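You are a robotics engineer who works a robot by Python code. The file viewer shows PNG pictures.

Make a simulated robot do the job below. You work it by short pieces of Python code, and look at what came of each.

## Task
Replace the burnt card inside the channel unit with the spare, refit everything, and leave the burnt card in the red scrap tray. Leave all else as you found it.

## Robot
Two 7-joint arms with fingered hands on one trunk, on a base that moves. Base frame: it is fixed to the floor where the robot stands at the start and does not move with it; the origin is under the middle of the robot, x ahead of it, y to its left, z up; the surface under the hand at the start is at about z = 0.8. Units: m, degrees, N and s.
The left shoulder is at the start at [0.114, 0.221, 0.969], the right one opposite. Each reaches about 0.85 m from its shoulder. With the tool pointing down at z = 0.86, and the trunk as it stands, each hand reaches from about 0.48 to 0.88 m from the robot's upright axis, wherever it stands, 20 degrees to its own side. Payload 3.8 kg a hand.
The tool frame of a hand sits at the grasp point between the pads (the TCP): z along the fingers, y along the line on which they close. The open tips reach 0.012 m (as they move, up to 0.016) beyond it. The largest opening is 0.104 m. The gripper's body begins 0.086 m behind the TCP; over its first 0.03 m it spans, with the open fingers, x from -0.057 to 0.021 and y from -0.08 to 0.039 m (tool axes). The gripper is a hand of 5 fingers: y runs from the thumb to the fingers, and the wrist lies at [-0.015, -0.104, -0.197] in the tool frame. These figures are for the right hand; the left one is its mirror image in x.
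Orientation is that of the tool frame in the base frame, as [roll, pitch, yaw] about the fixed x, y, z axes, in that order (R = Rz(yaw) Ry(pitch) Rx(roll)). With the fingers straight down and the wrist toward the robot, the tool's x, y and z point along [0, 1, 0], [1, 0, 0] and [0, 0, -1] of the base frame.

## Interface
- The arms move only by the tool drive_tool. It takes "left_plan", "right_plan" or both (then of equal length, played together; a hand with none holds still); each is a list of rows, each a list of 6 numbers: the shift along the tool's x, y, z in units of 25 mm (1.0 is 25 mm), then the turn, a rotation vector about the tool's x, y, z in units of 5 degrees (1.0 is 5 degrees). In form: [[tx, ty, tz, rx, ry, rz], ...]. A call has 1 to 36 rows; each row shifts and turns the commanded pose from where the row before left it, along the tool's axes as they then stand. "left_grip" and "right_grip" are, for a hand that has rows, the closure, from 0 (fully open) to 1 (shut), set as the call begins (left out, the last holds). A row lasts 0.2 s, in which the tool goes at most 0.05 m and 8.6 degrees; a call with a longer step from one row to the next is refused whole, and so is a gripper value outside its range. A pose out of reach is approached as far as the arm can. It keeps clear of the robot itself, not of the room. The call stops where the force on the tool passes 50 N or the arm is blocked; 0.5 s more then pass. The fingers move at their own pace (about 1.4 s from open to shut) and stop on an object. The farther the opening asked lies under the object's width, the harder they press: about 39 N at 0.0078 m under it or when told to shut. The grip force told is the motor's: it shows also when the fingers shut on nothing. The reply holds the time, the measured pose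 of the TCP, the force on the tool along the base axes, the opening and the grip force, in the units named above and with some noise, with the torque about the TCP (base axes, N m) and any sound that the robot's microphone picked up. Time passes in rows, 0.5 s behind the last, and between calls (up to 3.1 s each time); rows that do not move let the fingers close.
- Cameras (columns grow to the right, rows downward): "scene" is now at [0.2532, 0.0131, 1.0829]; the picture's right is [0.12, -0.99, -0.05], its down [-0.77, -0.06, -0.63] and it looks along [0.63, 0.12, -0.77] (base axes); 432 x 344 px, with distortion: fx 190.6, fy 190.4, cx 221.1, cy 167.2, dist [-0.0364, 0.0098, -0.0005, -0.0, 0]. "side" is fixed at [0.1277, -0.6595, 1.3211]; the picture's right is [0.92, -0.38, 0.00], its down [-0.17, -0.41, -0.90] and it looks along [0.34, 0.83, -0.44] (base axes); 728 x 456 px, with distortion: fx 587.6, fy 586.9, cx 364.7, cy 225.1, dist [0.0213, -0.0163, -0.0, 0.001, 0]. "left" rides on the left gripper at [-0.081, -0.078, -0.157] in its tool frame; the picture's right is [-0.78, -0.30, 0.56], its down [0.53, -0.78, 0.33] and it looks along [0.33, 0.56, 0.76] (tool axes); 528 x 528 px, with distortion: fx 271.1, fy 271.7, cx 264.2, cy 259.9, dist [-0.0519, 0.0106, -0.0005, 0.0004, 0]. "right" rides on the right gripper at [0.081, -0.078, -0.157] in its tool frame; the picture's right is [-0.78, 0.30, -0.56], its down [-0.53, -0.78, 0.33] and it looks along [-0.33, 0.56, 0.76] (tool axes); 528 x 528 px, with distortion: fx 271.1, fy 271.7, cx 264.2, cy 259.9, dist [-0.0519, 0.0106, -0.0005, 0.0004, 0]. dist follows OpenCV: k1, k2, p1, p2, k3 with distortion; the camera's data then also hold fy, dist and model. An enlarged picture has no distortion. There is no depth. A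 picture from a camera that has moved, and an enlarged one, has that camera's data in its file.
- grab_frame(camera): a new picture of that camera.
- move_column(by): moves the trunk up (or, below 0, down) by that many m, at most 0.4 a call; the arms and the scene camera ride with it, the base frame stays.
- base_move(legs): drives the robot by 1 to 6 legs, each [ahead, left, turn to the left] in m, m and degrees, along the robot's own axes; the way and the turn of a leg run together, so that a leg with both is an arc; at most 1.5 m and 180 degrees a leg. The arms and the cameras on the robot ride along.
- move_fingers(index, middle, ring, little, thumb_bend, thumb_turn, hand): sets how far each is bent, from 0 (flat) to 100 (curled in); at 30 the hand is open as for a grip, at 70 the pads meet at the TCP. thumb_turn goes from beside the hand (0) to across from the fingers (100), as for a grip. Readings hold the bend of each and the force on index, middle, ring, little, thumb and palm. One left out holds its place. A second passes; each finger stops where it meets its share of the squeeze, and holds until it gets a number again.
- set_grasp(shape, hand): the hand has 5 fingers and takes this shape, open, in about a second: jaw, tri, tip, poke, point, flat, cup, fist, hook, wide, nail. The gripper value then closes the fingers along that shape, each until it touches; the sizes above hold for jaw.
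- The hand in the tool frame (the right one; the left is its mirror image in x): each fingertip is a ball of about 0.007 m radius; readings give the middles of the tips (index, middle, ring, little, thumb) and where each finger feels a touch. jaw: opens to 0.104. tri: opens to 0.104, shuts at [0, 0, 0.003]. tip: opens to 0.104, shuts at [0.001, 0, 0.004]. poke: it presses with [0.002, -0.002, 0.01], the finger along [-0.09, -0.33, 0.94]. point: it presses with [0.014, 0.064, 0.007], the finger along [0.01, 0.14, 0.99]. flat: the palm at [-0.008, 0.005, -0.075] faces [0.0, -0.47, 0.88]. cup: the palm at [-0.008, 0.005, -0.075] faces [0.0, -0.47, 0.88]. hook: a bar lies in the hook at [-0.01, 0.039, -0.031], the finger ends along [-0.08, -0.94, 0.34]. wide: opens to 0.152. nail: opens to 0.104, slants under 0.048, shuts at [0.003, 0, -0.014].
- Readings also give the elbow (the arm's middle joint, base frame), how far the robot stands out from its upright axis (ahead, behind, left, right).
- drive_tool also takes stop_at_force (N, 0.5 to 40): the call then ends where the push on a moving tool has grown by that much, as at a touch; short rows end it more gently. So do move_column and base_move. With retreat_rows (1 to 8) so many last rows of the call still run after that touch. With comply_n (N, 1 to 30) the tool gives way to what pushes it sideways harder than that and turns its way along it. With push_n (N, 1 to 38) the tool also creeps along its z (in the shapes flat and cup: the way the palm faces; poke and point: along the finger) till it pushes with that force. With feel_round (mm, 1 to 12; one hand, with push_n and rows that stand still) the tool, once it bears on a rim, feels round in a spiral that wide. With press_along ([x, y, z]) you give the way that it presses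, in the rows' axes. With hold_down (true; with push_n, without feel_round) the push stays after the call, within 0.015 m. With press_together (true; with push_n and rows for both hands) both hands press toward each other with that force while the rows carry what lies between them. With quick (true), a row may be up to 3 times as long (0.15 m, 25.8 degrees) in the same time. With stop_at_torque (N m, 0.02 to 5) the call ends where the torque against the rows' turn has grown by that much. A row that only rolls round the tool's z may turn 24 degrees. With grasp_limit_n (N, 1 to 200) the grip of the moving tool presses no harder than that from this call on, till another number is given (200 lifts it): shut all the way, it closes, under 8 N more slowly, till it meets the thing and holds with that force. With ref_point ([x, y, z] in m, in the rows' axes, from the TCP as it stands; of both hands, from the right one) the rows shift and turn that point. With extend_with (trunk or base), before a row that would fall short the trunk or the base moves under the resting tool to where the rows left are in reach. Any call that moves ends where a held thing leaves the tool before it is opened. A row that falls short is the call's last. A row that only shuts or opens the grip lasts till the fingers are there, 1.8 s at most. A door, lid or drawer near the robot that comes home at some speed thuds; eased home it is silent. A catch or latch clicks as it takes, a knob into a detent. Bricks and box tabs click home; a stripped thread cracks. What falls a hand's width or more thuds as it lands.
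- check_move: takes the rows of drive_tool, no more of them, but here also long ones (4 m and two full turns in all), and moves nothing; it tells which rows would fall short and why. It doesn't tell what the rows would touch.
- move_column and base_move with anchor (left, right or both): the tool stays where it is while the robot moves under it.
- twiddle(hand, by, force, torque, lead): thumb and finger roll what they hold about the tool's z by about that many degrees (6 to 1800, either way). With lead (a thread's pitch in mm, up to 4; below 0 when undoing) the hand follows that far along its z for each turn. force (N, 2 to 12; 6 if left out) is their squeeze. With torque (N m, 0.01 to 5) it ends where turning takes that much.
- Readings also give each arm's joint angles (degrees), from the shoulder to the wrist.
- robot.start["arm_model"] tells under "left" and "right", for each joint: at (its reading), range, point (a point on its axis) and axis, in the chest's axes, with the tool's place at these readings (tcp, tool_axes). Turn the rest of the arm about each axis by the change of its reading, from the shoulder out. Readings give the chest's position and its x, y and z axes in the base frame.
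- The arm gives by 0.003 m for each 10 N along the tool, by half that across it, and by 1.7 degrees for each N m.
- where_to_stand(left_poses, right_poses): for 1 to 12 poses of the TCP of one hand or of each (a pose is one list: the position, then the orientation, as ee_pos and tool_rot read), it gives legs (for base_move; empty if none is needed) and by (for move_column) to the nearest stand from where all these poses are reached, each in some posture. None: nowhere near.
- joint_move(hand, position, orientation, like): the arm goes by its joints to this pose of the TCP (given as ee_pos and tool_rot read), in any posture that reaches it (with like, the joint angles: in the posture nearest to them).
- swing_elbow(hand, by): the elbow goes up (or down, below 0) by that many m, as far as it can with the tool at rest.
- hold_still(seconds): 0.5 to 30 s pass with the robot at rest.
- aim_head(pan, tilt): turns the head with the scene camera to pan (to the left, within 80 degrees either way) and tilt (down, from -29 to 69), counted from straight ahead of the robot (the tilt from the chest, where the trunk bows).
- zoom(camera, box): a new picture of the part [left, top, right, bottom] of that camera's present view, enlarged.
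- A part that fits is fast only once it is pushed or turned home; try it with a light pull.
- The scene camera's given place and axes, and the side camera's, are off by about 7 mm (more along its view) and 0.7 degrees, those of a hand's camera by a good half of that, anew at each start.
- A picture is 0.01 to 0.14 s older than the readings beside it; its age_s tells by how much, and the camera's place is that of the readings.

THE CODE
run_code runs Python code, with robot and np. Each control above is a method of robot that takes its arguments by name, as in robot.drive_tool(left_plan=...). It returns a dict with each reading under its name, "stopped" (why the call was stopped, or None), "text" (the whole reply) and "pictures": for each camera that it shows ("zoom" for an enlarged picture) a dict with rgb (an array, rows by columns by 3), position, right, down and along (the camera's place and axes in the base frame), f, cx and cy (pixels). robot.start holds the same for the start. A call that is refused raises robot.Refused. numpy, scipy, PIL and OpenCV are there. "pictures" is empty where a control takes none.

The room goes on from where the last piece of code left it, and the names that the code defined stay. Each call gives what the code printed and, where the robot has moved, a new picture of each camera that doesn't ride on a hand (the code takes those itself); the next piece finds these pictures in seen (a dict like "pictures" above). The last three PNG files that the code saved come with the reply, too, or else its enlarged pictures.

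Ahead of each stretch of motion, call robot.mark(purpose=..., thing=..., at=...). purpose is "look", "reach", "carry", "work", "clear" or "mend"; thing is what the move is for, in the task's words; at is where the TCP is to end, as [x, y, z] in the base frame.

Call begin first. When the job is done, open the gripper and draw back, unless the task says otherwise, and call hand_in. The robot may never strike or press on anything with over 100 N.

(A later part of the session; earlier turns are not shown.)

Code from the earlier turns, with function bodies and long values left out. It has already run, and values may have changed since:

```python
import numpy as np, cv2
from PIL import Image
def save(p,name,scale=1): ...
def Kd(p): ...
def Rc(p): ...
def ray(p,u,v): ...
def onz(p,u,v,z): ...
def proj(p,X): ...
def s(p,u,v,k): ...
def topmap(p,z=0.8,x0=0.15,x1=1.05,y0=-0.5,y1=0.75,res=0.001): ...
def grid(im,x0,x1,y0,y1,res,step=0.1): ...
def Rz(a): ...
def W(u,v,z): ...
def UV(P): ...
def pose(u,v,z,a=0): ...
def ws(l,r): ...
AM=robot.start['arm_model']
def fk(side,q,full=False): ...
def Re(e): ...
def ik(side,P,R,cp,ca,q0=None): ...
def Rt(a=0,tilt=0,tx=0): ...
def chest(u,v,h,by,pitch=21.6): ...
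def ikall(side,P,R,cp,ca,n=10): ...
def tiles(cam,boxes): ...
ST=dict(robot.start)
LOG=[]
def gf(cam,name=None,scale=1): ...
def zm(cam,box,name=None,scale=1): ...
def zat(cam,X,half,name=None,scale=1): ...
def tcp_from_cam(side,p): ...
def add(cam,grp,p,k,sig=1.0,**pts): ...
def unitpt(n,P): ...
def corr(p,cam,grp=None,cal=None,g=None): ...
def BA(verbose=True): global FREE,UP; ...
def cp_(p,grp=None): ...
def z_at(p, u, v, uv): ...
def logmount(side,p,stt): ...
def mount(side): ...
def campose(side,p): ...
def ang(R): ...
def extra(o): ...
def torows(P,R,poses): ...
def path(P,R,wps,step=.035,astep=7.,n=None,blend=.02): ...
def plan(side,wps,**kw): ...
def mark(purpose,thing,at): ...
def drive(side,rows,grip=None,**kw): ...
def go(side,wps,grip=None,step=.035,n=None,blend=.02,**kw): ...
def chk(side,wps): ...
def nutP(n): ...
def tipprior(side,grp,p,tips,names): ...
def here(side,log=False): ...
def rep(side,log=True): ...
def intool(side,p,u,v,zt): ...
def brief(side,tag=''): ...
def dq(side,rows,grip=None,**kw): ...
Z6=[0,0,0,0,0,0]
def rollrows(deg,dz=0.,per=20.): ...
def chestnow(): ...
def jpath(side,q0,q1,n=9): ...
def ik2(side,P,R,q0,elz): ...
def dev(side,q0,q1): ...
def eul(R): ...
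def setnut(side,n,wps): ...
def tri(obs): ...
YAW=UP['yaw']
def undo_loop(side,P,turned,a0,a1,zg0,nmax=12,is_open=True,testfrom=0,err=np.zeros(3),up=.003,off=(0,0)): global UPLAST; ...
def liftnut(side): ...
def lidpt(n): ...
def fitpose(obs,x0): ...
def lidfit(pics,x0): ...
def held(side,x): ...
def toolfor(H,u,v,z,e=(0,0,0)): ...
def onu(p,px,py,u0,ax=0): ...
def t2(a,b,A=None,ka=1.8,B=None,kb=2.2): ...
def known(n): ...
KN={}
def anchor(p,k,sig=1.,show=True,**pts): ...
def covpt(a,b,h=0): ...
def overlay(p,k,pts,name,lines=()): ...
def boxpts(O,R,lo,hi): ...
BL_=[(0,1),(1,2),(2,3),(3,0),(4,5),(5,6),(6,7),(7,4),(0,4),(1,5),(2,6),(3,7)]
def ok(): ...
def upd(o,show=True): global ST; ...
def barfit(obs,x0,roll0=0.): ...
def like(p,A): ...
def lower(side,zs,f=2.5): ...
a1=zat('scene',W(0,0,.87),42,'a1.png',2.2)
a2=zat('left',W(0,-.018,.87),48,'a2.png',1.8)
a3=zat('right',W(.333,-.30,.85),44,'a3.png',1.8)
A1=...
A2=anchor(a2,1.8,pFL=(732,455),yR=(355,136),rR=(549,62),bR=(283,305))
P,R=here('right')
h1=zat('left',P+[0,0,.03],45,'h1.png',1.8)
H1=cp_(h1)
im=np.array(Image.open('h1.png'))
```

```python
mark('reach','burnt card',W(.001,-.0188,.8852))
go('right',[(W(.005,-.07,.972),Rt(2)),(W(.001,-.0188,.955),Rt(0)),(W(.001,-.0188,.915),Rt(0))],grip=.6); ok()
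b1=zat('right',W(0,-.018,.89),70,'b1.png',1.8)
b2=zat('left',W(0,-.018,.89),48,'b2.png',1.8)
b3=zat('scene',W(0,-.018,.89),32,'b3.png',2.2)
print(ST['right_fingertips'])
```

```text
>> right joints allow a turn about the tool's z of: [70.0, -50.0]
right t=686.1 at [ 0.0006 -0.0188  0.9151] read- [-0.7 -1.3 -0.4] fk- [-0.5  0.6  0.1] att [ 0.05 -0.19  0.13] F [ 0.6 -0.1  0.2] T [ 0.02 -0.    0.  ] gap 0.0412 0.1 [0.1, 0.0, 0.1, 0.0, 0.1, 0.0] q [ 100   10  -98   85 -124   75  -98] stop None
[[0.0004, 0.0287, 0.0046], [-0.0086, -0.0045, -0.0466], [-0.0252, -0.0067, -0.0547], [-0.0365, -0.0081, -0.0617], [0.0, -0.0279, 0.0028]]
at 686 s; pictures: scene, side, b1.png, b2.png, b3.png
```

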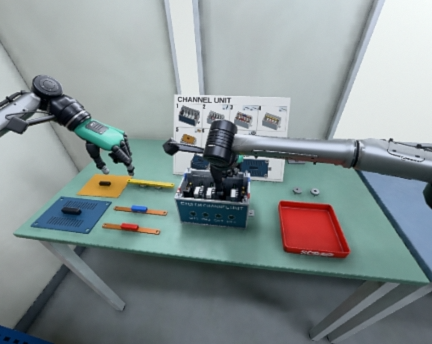

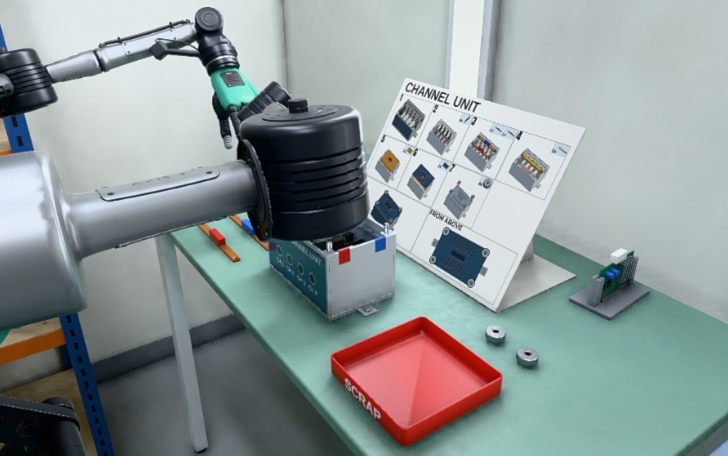

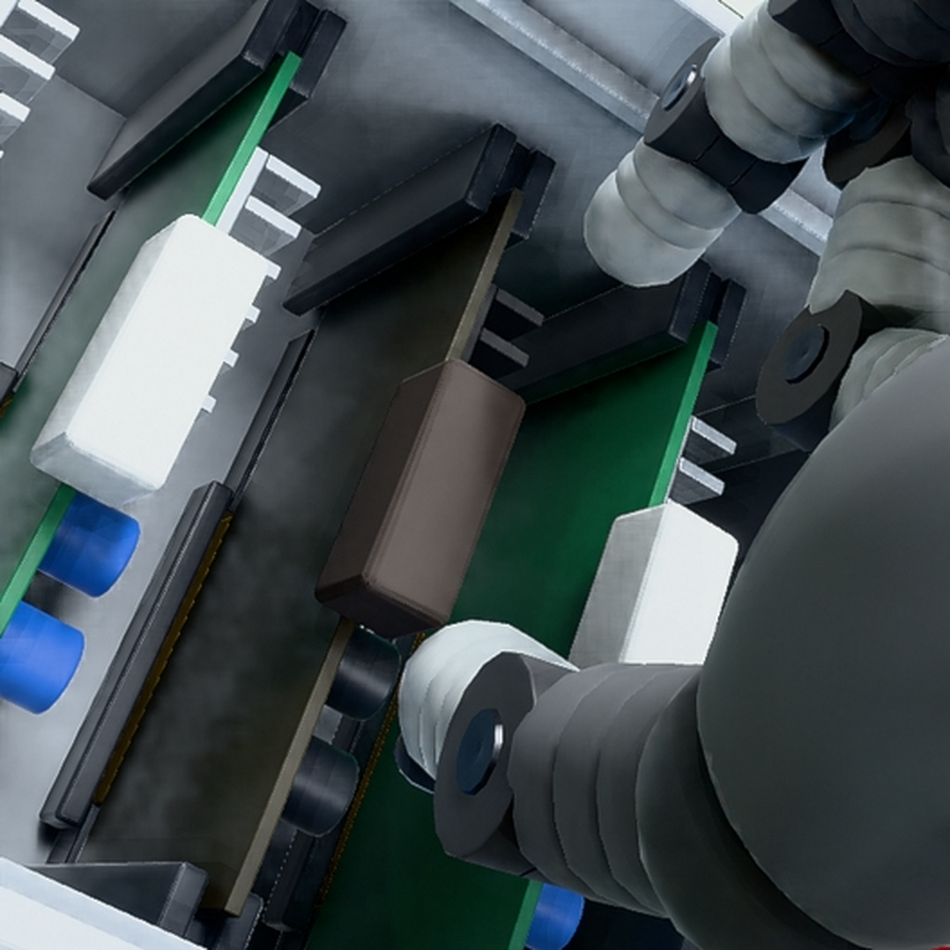

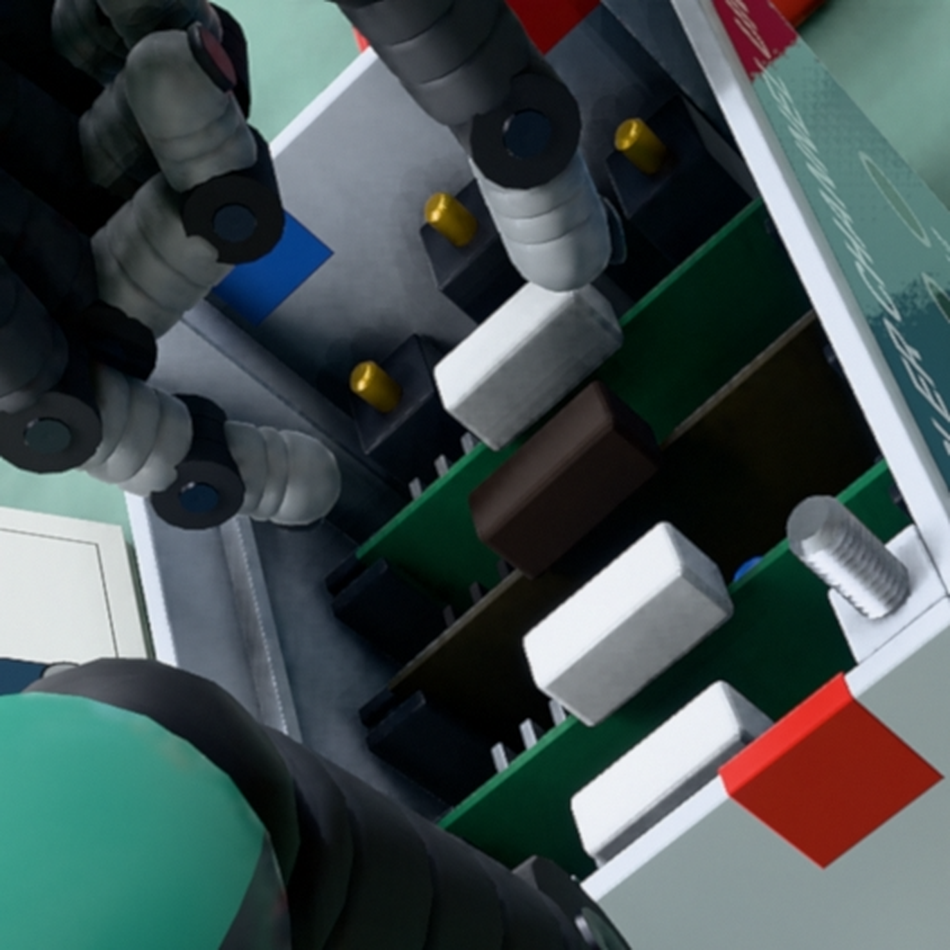

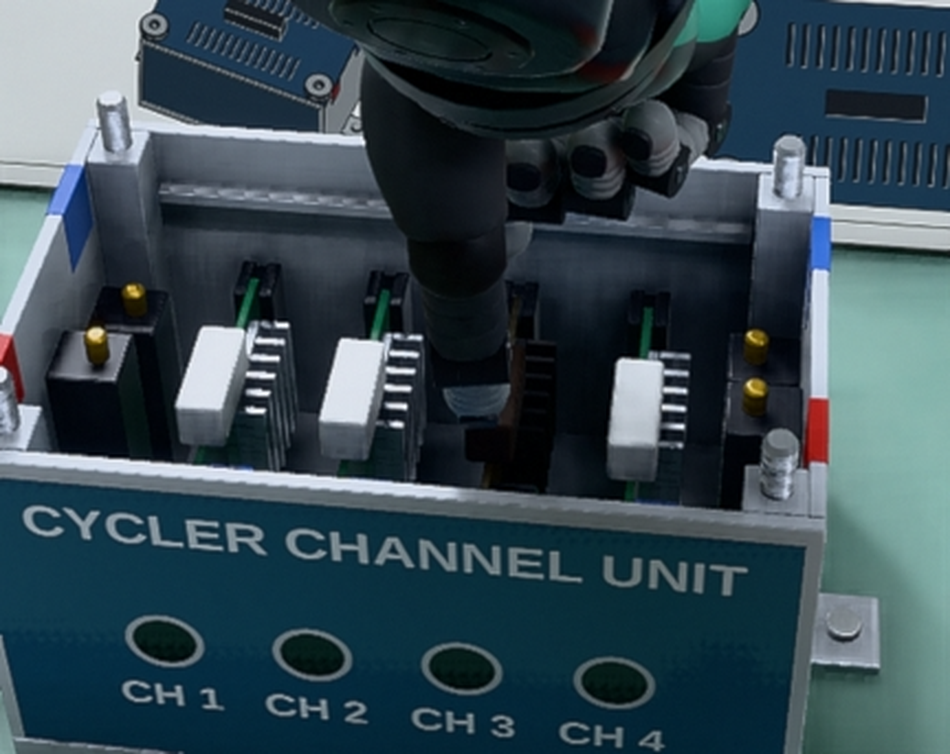

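```python
B1=cp_(b1); B2=anchor(b2,1.8,pFL=(815,524),yR=(440,208),rR=(631,135),bR=(367,376))
for n,a,b in [('BL',(448,358),(488,544)),('BR',(526,401),(467,502)),('FR',(447,627),(596,380)),('FL',(362,577),(611,414)),('FLb',(315,595),(662,463)),('BLb',(402,380),(533,579))]:
    print(n,t2(a,b,B1,1.8,B2,1.8), 'tool',intool('right',*s(b1,*a,1.8),.029 if len(n)==2 else .041))
print('card top ends',[UV(onz(*s(B1,*px,1.8),.874)) for px in [(517,191),(232,913)]])
print('card side pts',[onu(*s(B1,*px,1.8),-.0175,1) for px in [(513,190),(225,912),(315,333),(82,862),(232,512),(97,803)]])
print('guide far top',[UV(onz(*s(B1,*px,1.8),.871)) for px in [(497,125),(518,137),(537,150),(556,160),(463,203),(487,216),(524,240)]])
print('guide near top',[UV(onz(*s(B1,*px,1.8),.871)) for px in [(185,863),(208,874),(250,893),(264,904)]])
B1s,B2s,B3s=B1,B2,b3
```

```text
anchor before [-2.2  1.3 -0.4 -0.2  0.3  1.3  0.4  1.2] after [-0.7  0.1 -0.2 -1.   0.5  0.4  0.5  0.5] [ 0.7 -0.   0.3] [ 0.06  0.01 -0.07]
BL (array([ 0.0155, -0.0131,  0.8849]), [0.0, 0.0]) tool [0.005  0.0133 0.029 ]
BR (array([ 0.0162, -0.0246,  0.8854]), [0.4, 0.4]) tool [-0.0066  0.0138  0.029 ]
FR (array([-0.0135, -0.0245,  0.8868]), [0.3, 0.3]) tool [-0.0072 -0.0151  0.029 ]
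FL (array([-0.0144, -0.0117,  0.8892]), [0.1, 0.1]) tool [ 0.0047 -0.0148  0.029 ]
FLb (array([-0.014 , -0.0127,  0.8754]), [0.1, 0.1]) tool [ 0.0044 -0.0153  0.041 ]
BLb (array([ 0.015 , -0.0127,  0.8744]), [0.2, 0.2]) tool [0.0048 0.0133 0.041 ]
card top ends [array([ 0.0473, -0.0176,  0.874 ]), array([-0.0475, -0.0185,  0.874 ])]
card side pts [array([ 0.0479, -0.0175,  0.8728]), array([-0.0478, -0.0175,  0.8746]), array([ 0.0397, -0.0175,  0.8181]), array([-0.0422, -0.0175,  0.822 ]), array([ 0.0088, -0.0175,  0.8177]), array([-0.0343, -0.0175,  0.8172])]
guide far top [array([ 0.0564, -0.0123,  0.871 ]), array([ 0.0567, -0.0159,  0.871 ]), array([ 0.0566, -0.0193,  0.871 ]), array([ 0.057 , -0.0225,  0.871 ]), array([ 0.0429, -0.0122,  0.871 ]), array([ 0.0433, -0.0161,  0.871 ]), array([ 0.0432, -0.0225,  0.871 ])]
guide near top [array([-0.0446, -0.0125,  0.871 ]), array([-0.0446, -0.0154,  0.871 ]), array([-0.0446, -0.0208,  0.871 ]), array([-0.045 , -0.0228,  0.871 ])]
at 686 s; pictures: none, as the robot has not moved
```

```python
P,R=here('right')
go('right',[(P+W(-.0003,-.0004,0)-W(0,0,0)+[0,0,.8855-P[2]],Rt(0))],n=5,step=.02,stop_at_force=4)
mark('reach','burnt card',W(0,-.019,.8855))
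if not ST['stopped']:
    drive('right',[Z6],grip=1,grasp_limit_n=26)
print(ST['right_fingertips'],{k:v for k,v in ST.items() if 'touch' in k})
c1=zat('right',W(0,-.018,.88),60,'c1.png',1.8)
c2=zat('left',W(0,-.018,.885),36,'c2.png',1.8)
```

```text
>> right joints allow a turn about the tool's z of: [70.0, -50.0]
right t=687.9 at [ 0.0005 -0.0178  0.886 ] read- [ 0.8  0.6 -0.8] fk- [-0.2  0.  -0.8] att [0.02 0.31 0.09] F [-0.4 -0.4 -0.7] T [ 0.06 -0.02 -0.01] gap 0.0412 0.1 [0.0, 0.0, 0.0, 0.0, 0.1, 0.0] q [  98    9 -100   84 -126   73  -97] stop None
  >> right_touch: [[0.0084, 0.015, 0.0094], -, -, -, [0.0013, -0.0144, 0.0034]] | right joints allow a turn about the tool's z of: [70.0, -50.0]
right t=689.3 at [ 0.0003 -0.0197  0.8841] read- [ 0.8 -0.9  0.1] fk- [-0.8  0.5  1. ] att [ 0.    0.51 -0.1 ] F [-8.1 -3.4  1.2] T [ 0.05 -0.23 -0.11] gap 0.0292 26.3 [17.8, 0.1, 0.0, 0.0, 16.5, 0.0] q [  98    9 -100   84 -126   73  -97] stop None
[[0.0092, 0.015, 0.0032], [-0.0096, -0.004, -0.0503], [-0.0246, -0.0066, -0.0581], [-0.0356, -0.0084, -0.0639], [0.0026, -0.0186, 0.0034]] {'right_touch': [[0.0084, 0.015, 0.0094], None, None, None, [0.0013, -0.0144, 0.0034]]}
at 689 s; pictures: scene, side, c1.png, c2.png
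```

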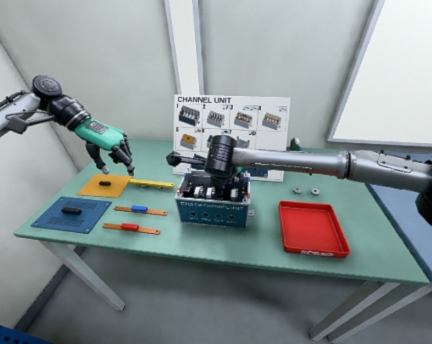

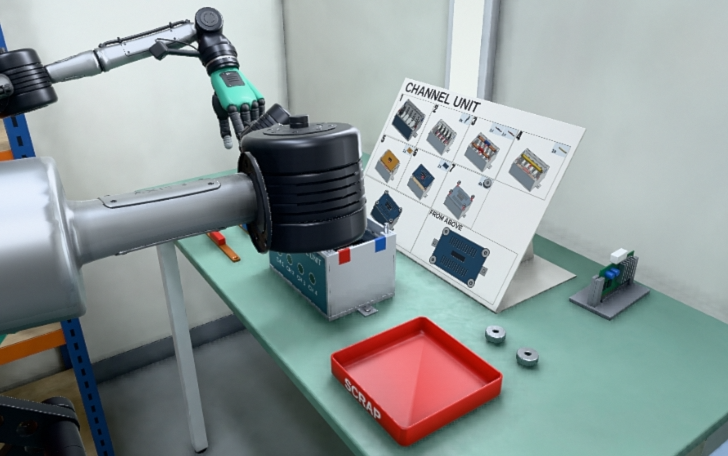

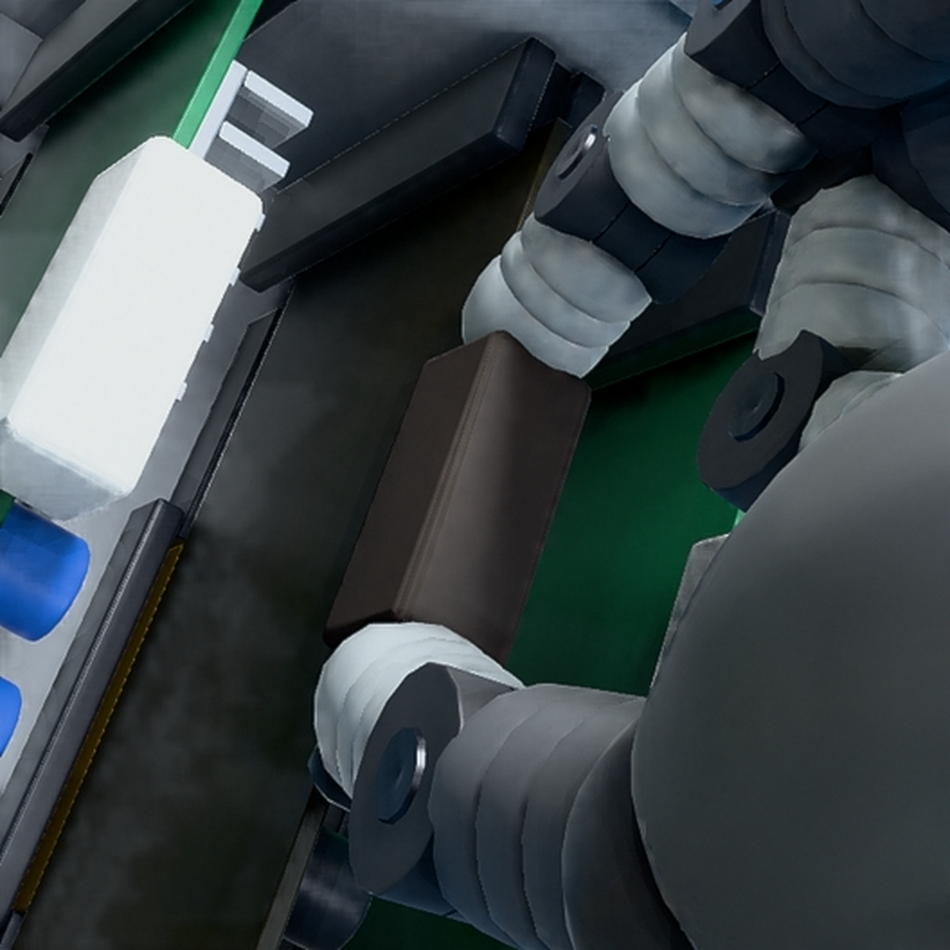

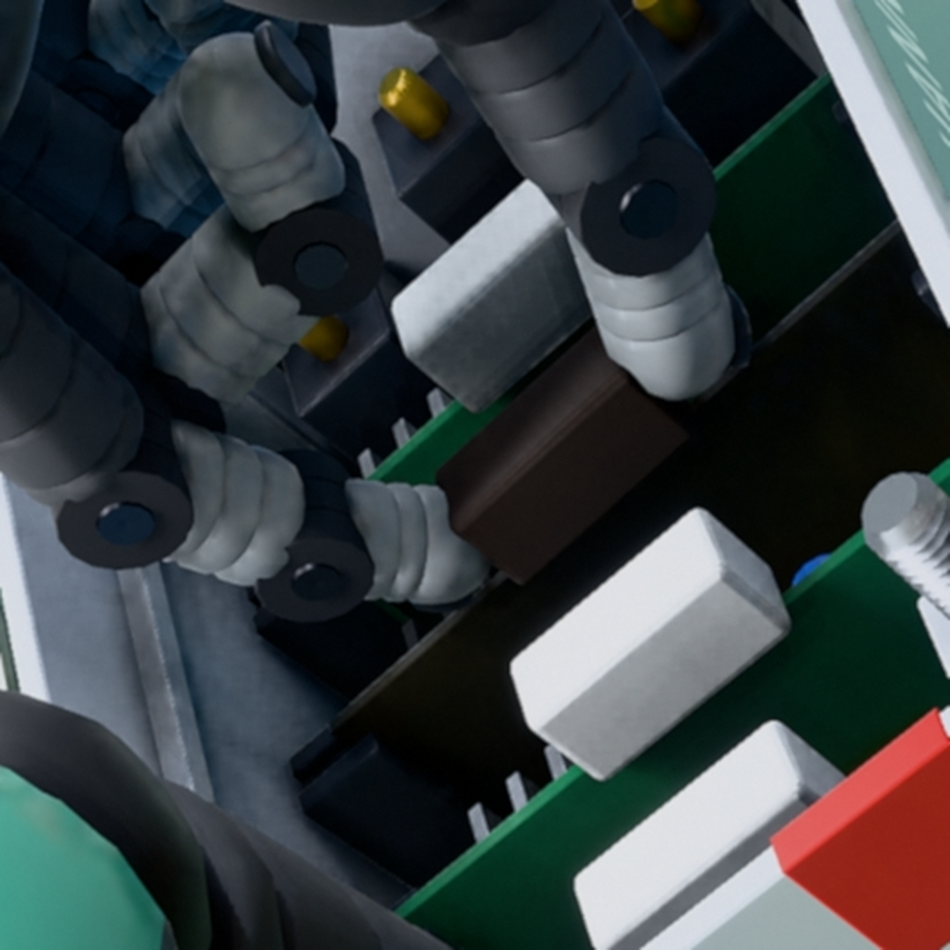

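```python
P,R=here('right')
mark('work','burnt card',W(0,-.02,.905))
d=W(-.0012,-.0005,0)-W(0,0,0)
rows=torows(P,R,[(P+d*min(1,(i+1)/2)+[0,0,z],R) for i,z in enumerate([.001,.003,.006,.009,.012,.016,.02])])
drive('right',rows,stop_at_force=25)
print(ST['right_fingertips'],{k:v for k,v in ST.items() if 'touch' in k})
c1=zat('right',W(0,-.018,.89),80,'c1.png',1.8)
c2=zat('left',W(0,-.018,.895),40,'c2.png',1.8)
```

```text
>> right joints allow a turn about the tool's z of: [70.0, -50.0] | stopped in row 7 (right hand): the held thing left the tool; the commanded pose is now the measured one
right t=691.0 at [-0.0031 -0.0182  0.8965] read- [ 0.4 -0.9 -0. ] fk- [ 0.2 -0.3 -0.2] att [-0.1   0.34  0.03] F [-0.1 -0.2 -0.3] T [-0.04  0.01  0.02] gap 0.0025 25.9 [0.1, 0.0, 0.1, 0.0, 0.0, 0.0] q [  99   10  -99   85 -125   74  -97] stop stopped in row 7 (right hand): the held thing left the tool; the commanded pose is now the measured one
[[0.0049, -0.01, -0.0049], [-0.0089, -0.0026, -0.0592], [-0.0248, -0.005, -0.066], [-0.037, -0.0055, -0.0709], [-0.0061, 0.0058, -0.0026]] {}
at 691 s; pictures: scene, side, c1.png, c2.png
```

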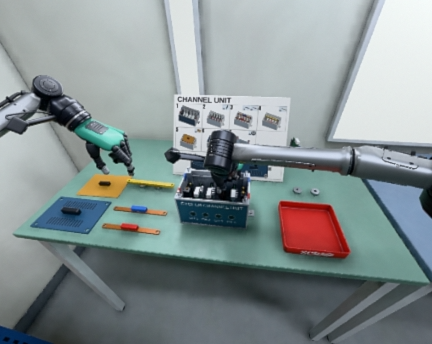

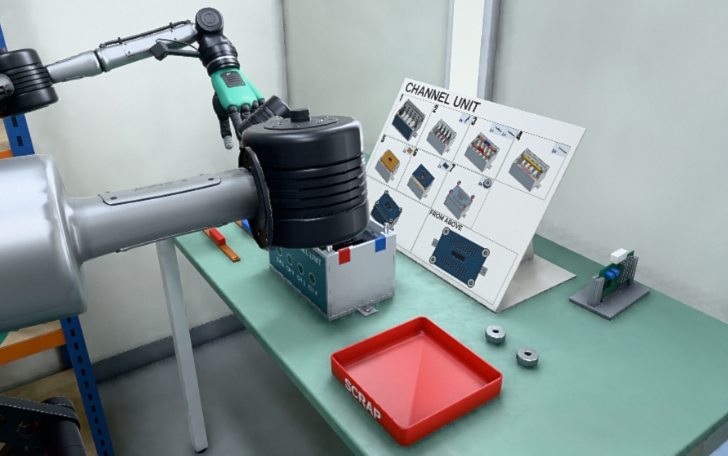

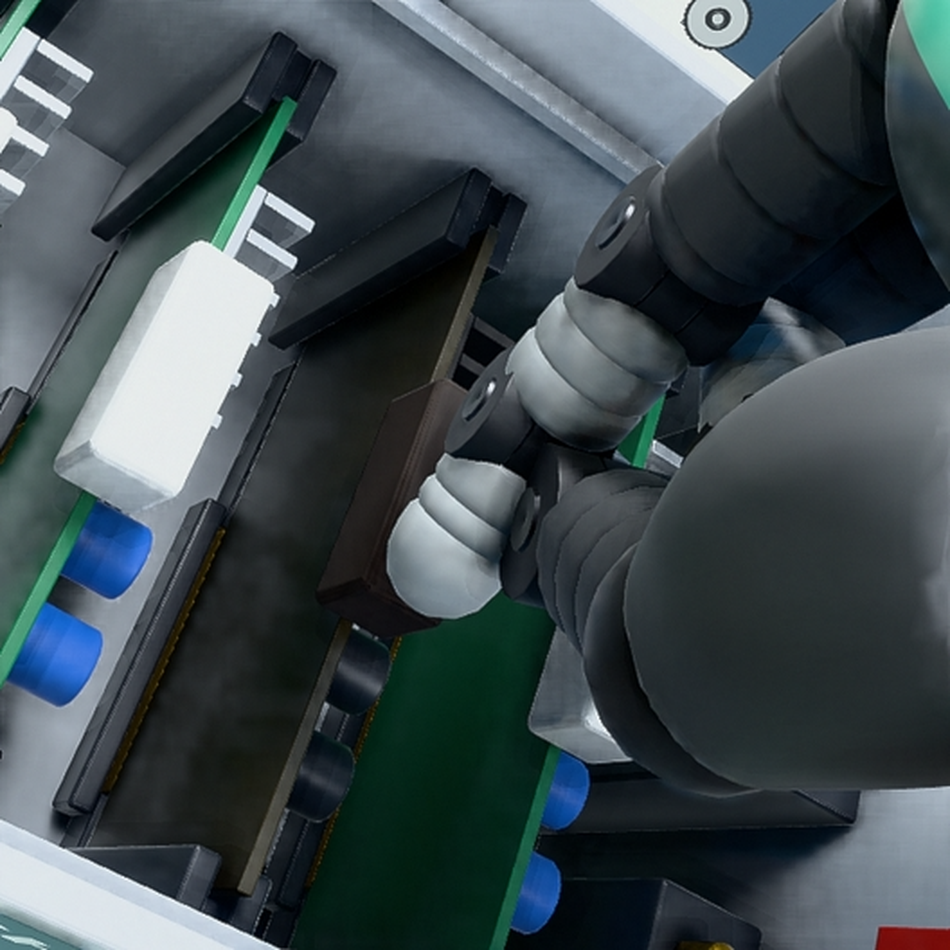

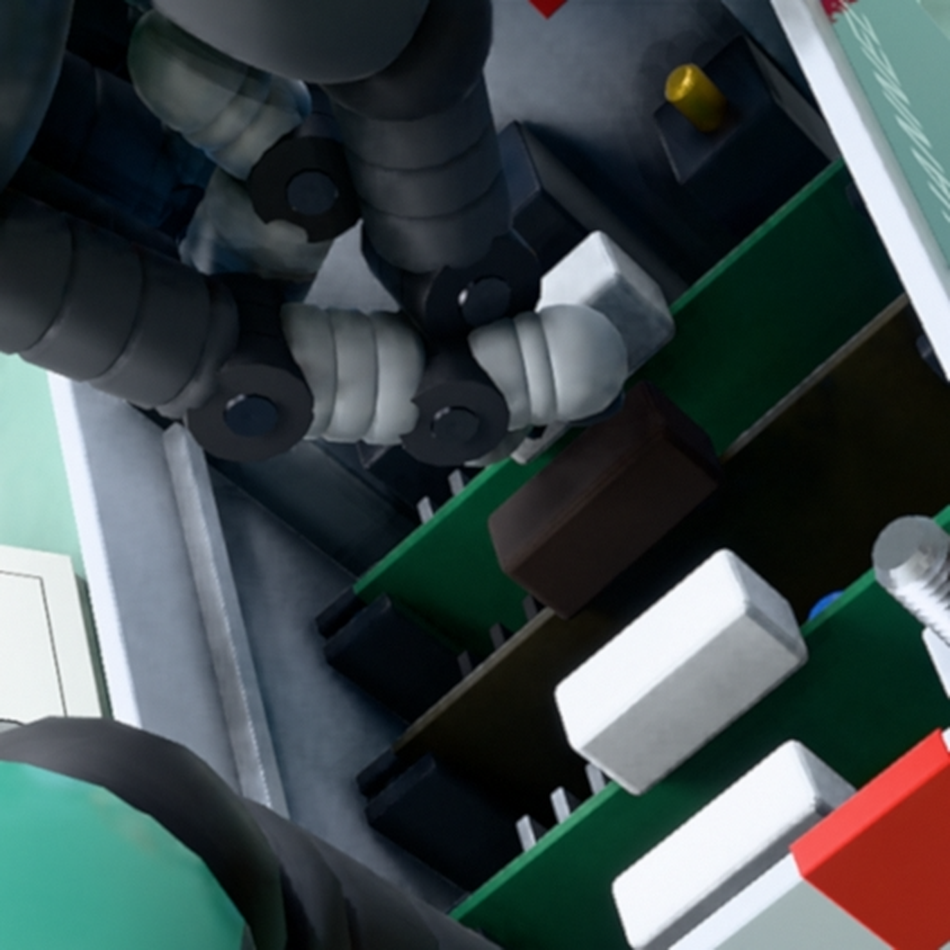

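```python
d1=zat('side',W(.333,-.30,.845),38,'d1.png',1.5)
d2=zat('right',W(0,-.018,.87),62,'d2.png',1.8)
d3=zat('scene',W(0.333,-.30,.845),29,'d3.png',2.2)
print(LOG[-1]['text'])
print(AM['right']['range'])
```

```text
clock: 691.0
left_ee_pos: [0.3014, 0.3812, 0.9717]
left_tool_rot: [179.1, 0.0, 12.1]
left_contact_force: [0.4, 0.0, -0.3]
left_ft_torque: [-0.01, -0.01, -0.01]
left_finger_gap: 0.0575
left_finger_force: 0.0
left_shape: tip
left_bend: [48.0, 93.0, 95.0, 96.0, 48.0, 100.0]
left_finger forces: [0.0, 0.1, 0.0, 0.0, 0.1, 0.0]
left_fingertips: [[0.0003, 0.0348, 0.0037], [0.0088, -0.0036, -0.0471], [0.0246, -0.007, -0.0561], [0.0352, -0.0074, -0.0622], [0.0005, -0.0367, 0.0035]]
left_joint angles: [80.2, 60.1, -58.7, 70.2, 114.0, -95.3, -78.2]
left_elbow: [-0.0271, 0.4255, 1.1087]
right_ee_pos: [0.3946, 0.1253, 0.8965]
right_tool_rot: [-179.7, 0.2, 102.1]
right_contact_force: [-0.1, -0.2, -0.3]
right_ft_torque: [-0.04, 0.0, 0.02]
right_finger_gap: 0.0025
right_finger_force: 25.9
right_shape: tip
right_bend: [76.0, 100.0, 100.0, 100.0, 76.0, 100.0]
right_finger forces: [0.1, 0.0, 0.1, 0.0, 0.0, 0.0]
right_fingertips: [[0.0049, -0.01, -0.0049], [-0.0089, -0.0026, -0.0592], [-0.0248, -0.005, -0.066], [-0.037, -0.0055, -0.0709], [-0.0061, 0.0058, -0.0026]]
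right_joint angles: [98.8, 9.7, -99.0, 84.7, -125.4, 74.1, -96.7]
right_elbow: [0.2539, -0.2342, 1.141]
right joints allow a turn about the tool's z of: [70.0, -50.0]
trunk travel left (down, up): [-0.224, 0.233]
robot x, y, heading: [-0.1362, -0.0651, 12.5]
stands out: [0.604, 0.37, 0.524, 0.317]
chest position: [-0.1249, -0.0678, 1.1505]
chest axes: [[0.9669, 0.2118, -0.1424], [-0.214, 0.9768, -0.0004], [0.139, 0.0308, 0.9898]]
head pan, tilt: [7.6, 29.1]
stopped in row 7 (right hand): the held thing left the tool; the commanded pose is now the measured one
[[-66.0, 170.0], [-23.0, 147.0], [-147.0, 147.0], [2.0, 144.0], [-164.0, 164.0], [-115.0, 115.0], [-172.0, 172.0]]
at 691 s; pictures: d1.png, d2.png, d3.png
```

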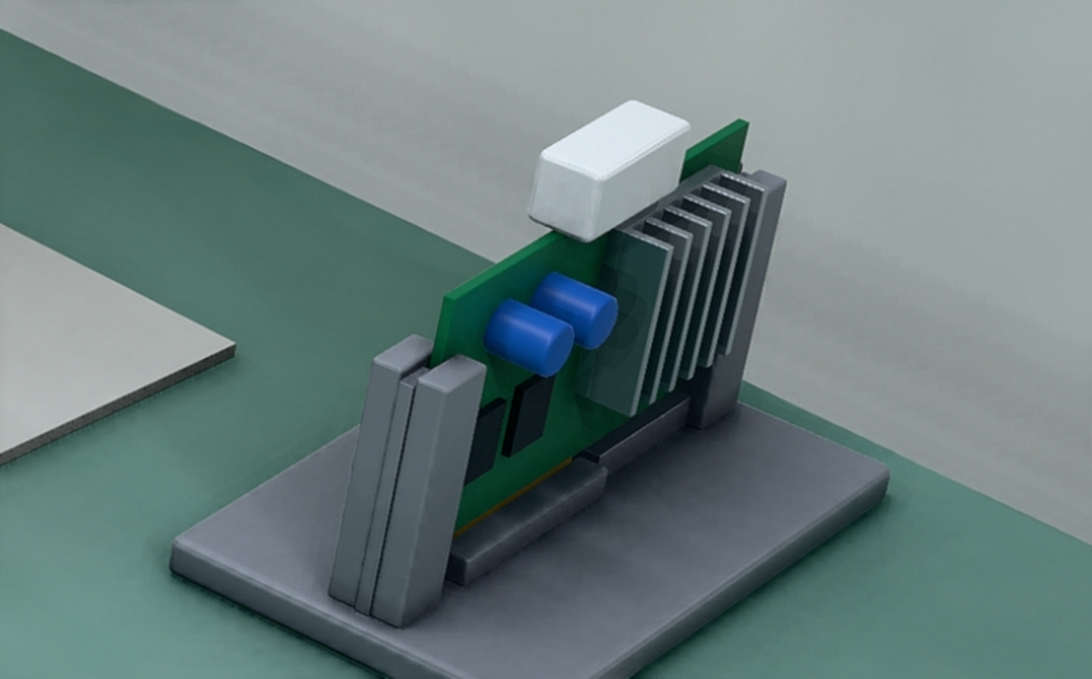

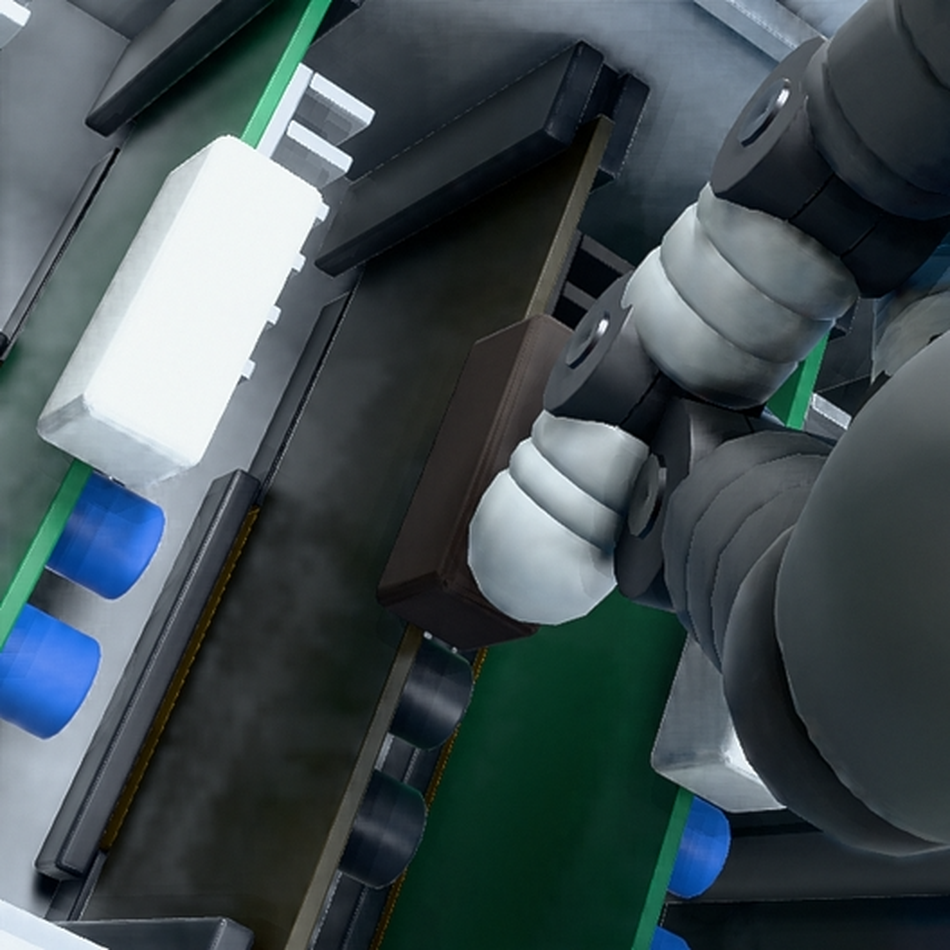

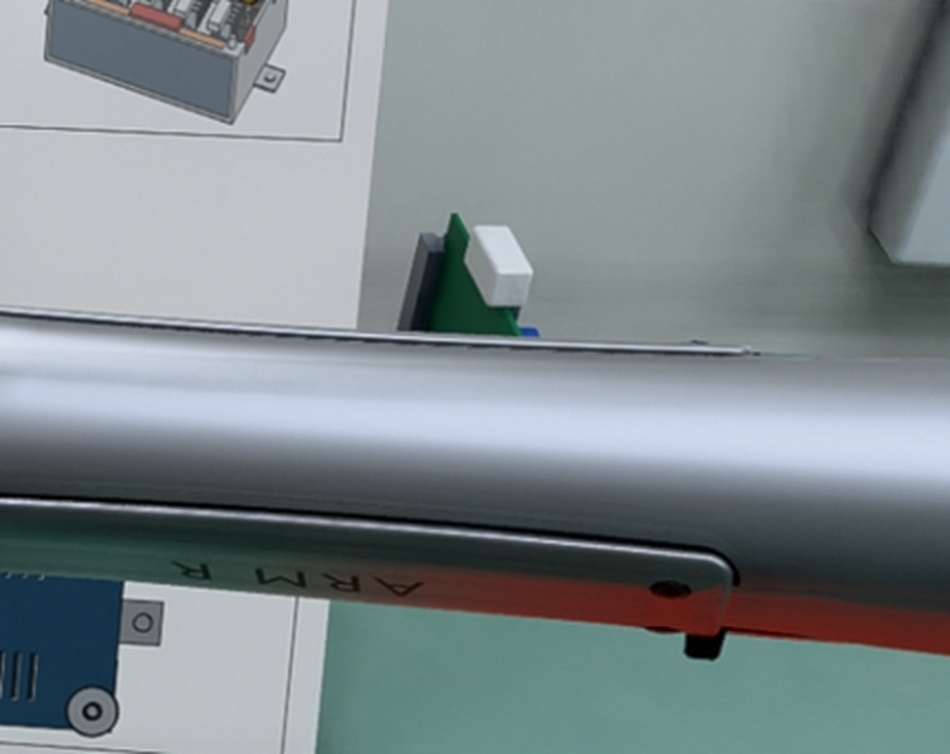

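```python
D1=cp_(d1);A3=cp_(a3)
sp={}
for n,a,b in [('tBL',(632,100),(618,299)),('tBR',(690,124),(662,348)),('tFR',(601,181),(602,442)),('tFL',(541,153),(553,385)),('bFL',(528,216),(502,429)),('bFR',(590,241),(551,478)),('cF',(451,295),(442,567)),('cB',(745,120),(653,270)),('cap1',(557,348),(486,590)),('cap2',(602,321),(520,540)),('hsF',(670,246),(592,467)),('hsB',(764,186),(657,372)),('gFL',(373,360),(343,605)),('gFR',(487,367),(433,618))]:
    X,e=t2(a,b,D1,1.5,A3,1.8); sp[n]=X; print(n,X,e)
c=(sp['cF']+sp['cB'])/2; dd=sp['cB']-sp['cF']; yw=np.degrees(np.arctan2(dd[1],dd[0])); print(c,yw,np.linalg.norm(dd))
for n,X in sp.items(): print(n,np.round(Rz(-yw)@(X-c)*1e3,1))
```

```text
tBL [ 0.3535 -0.2925  0.8808] [1.0, 1.0]
tBR [ 0.3542 -0.3033  0.8807] [1.1, 1.1]
tFR [ 0.325  -0.3061  0.8804] [1.2, 1.2]
tFL [ 0.3253 -0.2943  0.8802] [1.0, 1.0]
bFL [ 0.3247 -0.2945  0.868 ] [0.9, 0.9]
bFR [ 0.3259 -0.3058  0.868 ] [1.0, 1.0]
cF [ 0.2922 -0.3025  0.867 ] [0.6, 0.6]
cB [ 0.3875 -0.295   0.8673] [1.2, 1.2]
cap1 [ 0.3114 -0.312   0.8549] [0.9, 0.9]
cap2 [ 0.3263 -0.3107  0.8547] [1.2, 1.2]
hsF [ 0.3429 -0.3105  0.8634] [0.9, 0.9]
hsB [ 0.374 -0.308  0.864] [1.0, 1.0]
gFL [ 0.2827 -0.2966  0.8549] [0.8, 0.8]
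gFR [ 0.2972 -0.3086  0.8545] [0.9, 0.9]
[ 0.3398 -0.2987  0.8672] 4.497125205587687 0.09562254678737919
tBL [14.1  5.2 13.6]
tBR [13.9 -5.7 13.5]
tFR [-15.4  -6.2  13.2]
tFL [-14.2   5.6  13.1]
bFL [-14.8   5.4   0.9]
bFR [-14.4  -5.9   0.9]
cF [-47.8  -0.   -0.1]
cB [47.8 -0.   0.1]
cap1 [-29.4 -11.  -12.3]
cap2 [-14.5 -10.9 -12.4]
hsF [  2.2 -12.   -3.7]
hsB [ 33.3 -11.9  -3.2]
gFL [-56.8   6.6 -12.3]
gFR [-43.3  -6.5 -12.7]
at 691 s; pictures: none, as the robot has not moved
```

```python
mark('mend','burnt card',W(0,-.019,.8765))
P,R=here('right')
rows=torows(P,R,path(P,R,[(W(0,-.019,.9005),Rt(22.5))],n=6))
drive('right',rows+[Z6],grip=.6)
e1=zat('right',W(0,-.018,.885),70,'e1.png',1.8)
E1=cp_(e1)
P,R=here('right')
# predicted ball positions at the grasp depth + tab model
O=W(0,-.0185,.8735);Ru=Rz(YAW)
pts=boxpts(O,Ru,(-.015,-.006,.001),(.015,.006,.013))+[O+Ru@[.048,0,0],O+Ru@[-.048,0,0]]+[P+R@np.array(x) for x in (ST['right_fingertips'][0],ST['right_fingertips'][4])]
overlay(E1,1.8,pts,'e1.png',list(BL_)+[(8,9)])
e2=zat('scene',W(0,-.018,.89),29,'e2.png',2.2)
print(ST['right_fingertips'])
```

```text
>> right joints allow a turn about the tool's z of: [90.0, -30.0]
right t=692.7 at [ 0.0013 -0.0183  0.8999] read- [0.2 0.2 0.1] fk- [-1.1  0.  -0.2] att [-0.02  0.01 22.61] F [-0.1  0.1  0.4] T [ 0.01 -0.   -0.02] gap 0.041 0.1 [0.1, 0.0, 0.1, 0.0, 0.0, 0.1] q [  99   16  -98   87 -121   60 -120] stop None
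[[-0.0008, 0.0276, 0.004], [-0.0083, -0.0036, -0.0467], [-0.0246, -0.0065, -0.0555], [-0.0365, -0.0082, -0.062], [-0.0003, -0.0285, 0.003]]
at 693 s; pictures: scene, side, e1.png, e2.png
```

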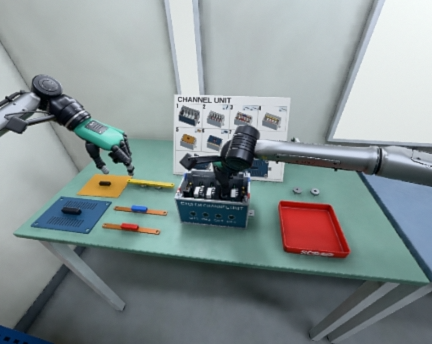

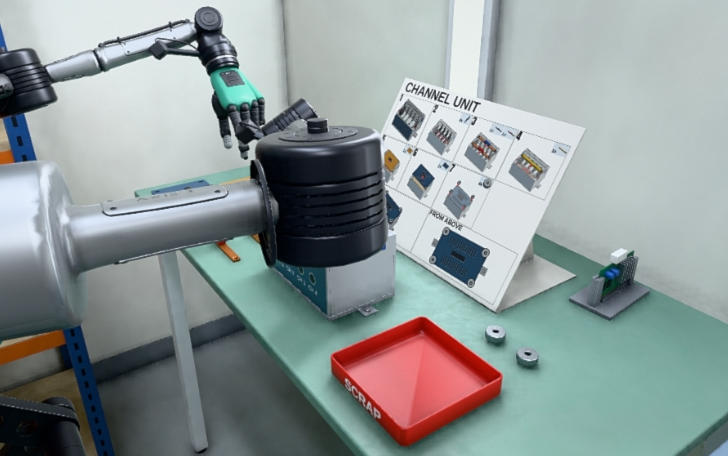

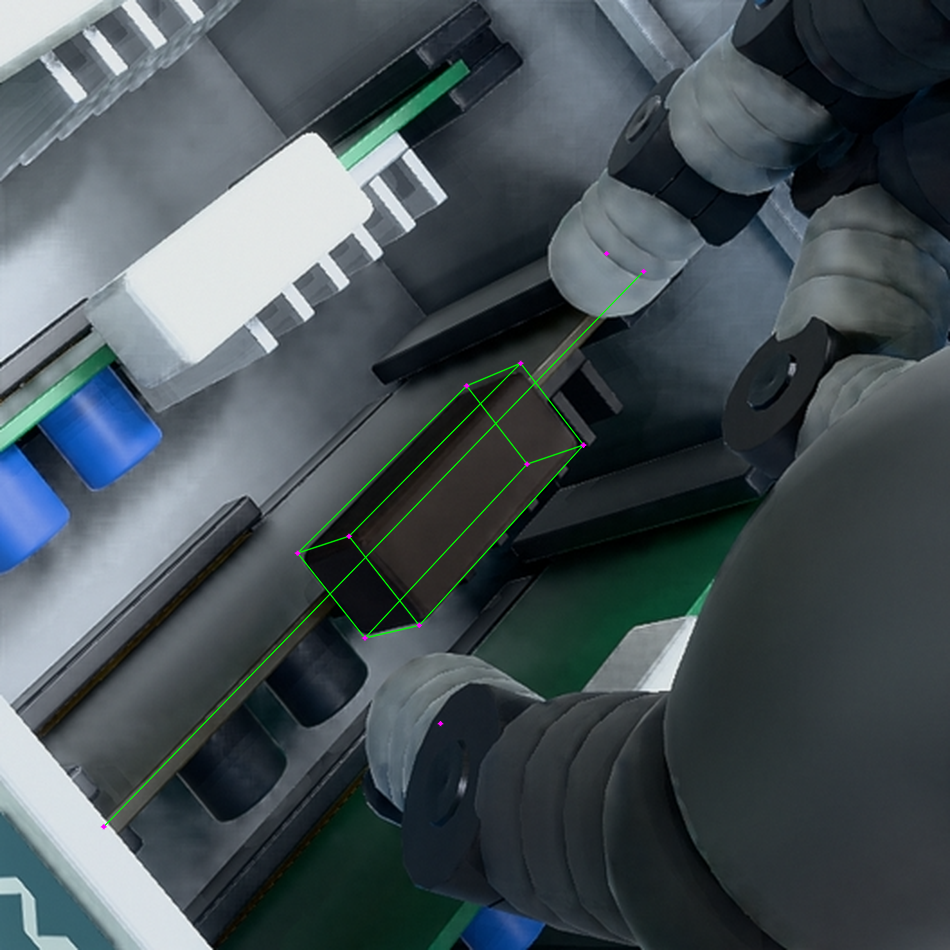

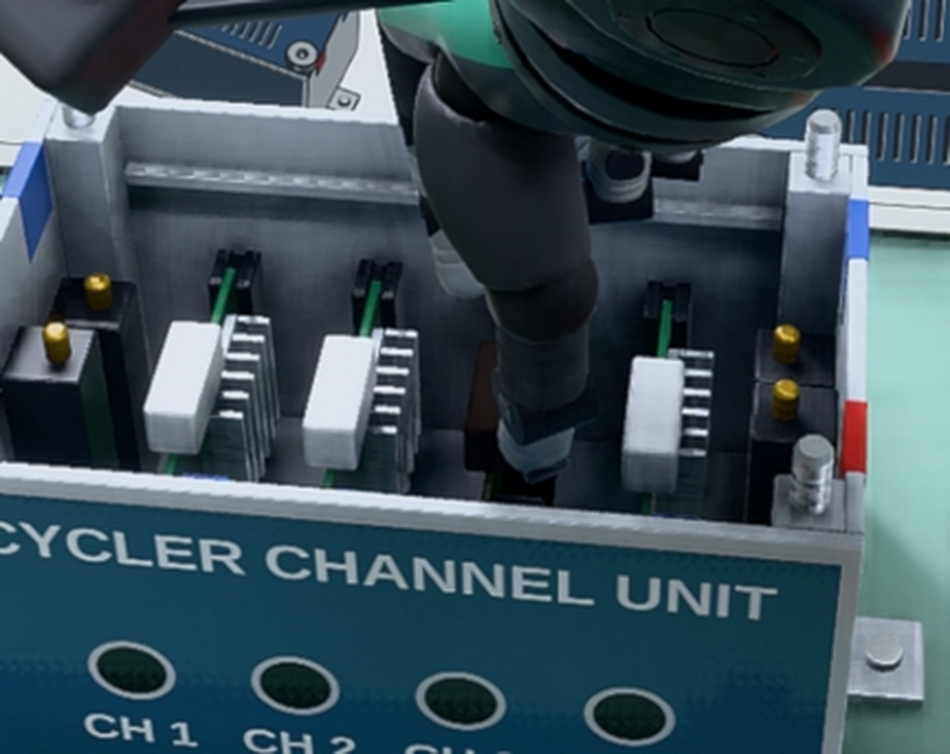

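```python
go('right',[(W(-.0005,-.019,.8765),Rt(22.5))],n=5,step=.02,stop_at_force=4)
if not ST['stopped']:
    drive('right',[Z6],grip=1,grasp_limit_n=24)
print(ST['right_fingertips'],{k:v for k,v in ST.items() if 'touch' in k})
c1=zat('right',W(0,-.018,.88),70,'c1.png',1.8)
c2=zat('left',W(0,-.018,.885),36,'c2.png',1.8)
```

```text
>> right joints allow a turn about the tool's z of: [90.0, -30.0]
right t=694.4 at [-0.0005 -0.0195  0.877 ] read- [-0.5 -0.8  0.2] fk- [-1.2  0.2 -0.6] att [ 0.06  0.09 22.52] F [ 0.7  0.4 -0.4] T [ 0.02 -0.01  0.02] gap 0.041 0.0 [0.1, 0.1, 0.1, 0.0, 0.0, 0.0] q [  97   16 -100   87 -123   58 -119] stop None
  >> right_touch: [[0.0013, 0.0175, 0.0046], -, -, -, [0.0017, -0.014, 0.0029]] | right joints allow a turn about the tool's z of: [90.0, -30.0]
right t=695.4 at [-0.0004 -0.0195  0.8769] read- [-0.5 -0.8  0.2] fk- [-1.4  0.  -0.5] att [-0.    0.09 22.53] F [ 0.6  0.2 -0.6] T [-0.01 -0.01  0.  ] gap 0.0291 23.7 [6.8, 0.1, 0.0, 0.0, 6.7, 0.0] q [  97   16 -100   87 -123   58 -119] stop None
[[0.0005, 0.0232, 0.0037], [-0.0094, -0.0037, -0.048], [-0.0251, -0.0064, -0.0561], [-0.0365, -0.0082, -0.062], [0.0001, -0.0207, 0.0027]] {'right_touch': [[0.0013, 0.0175, 0.0046], None, None, None, [0.0017, -0.014, 0.0029]]}
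at 695 s; pictures: scene, side, c1.png, c2.png
```

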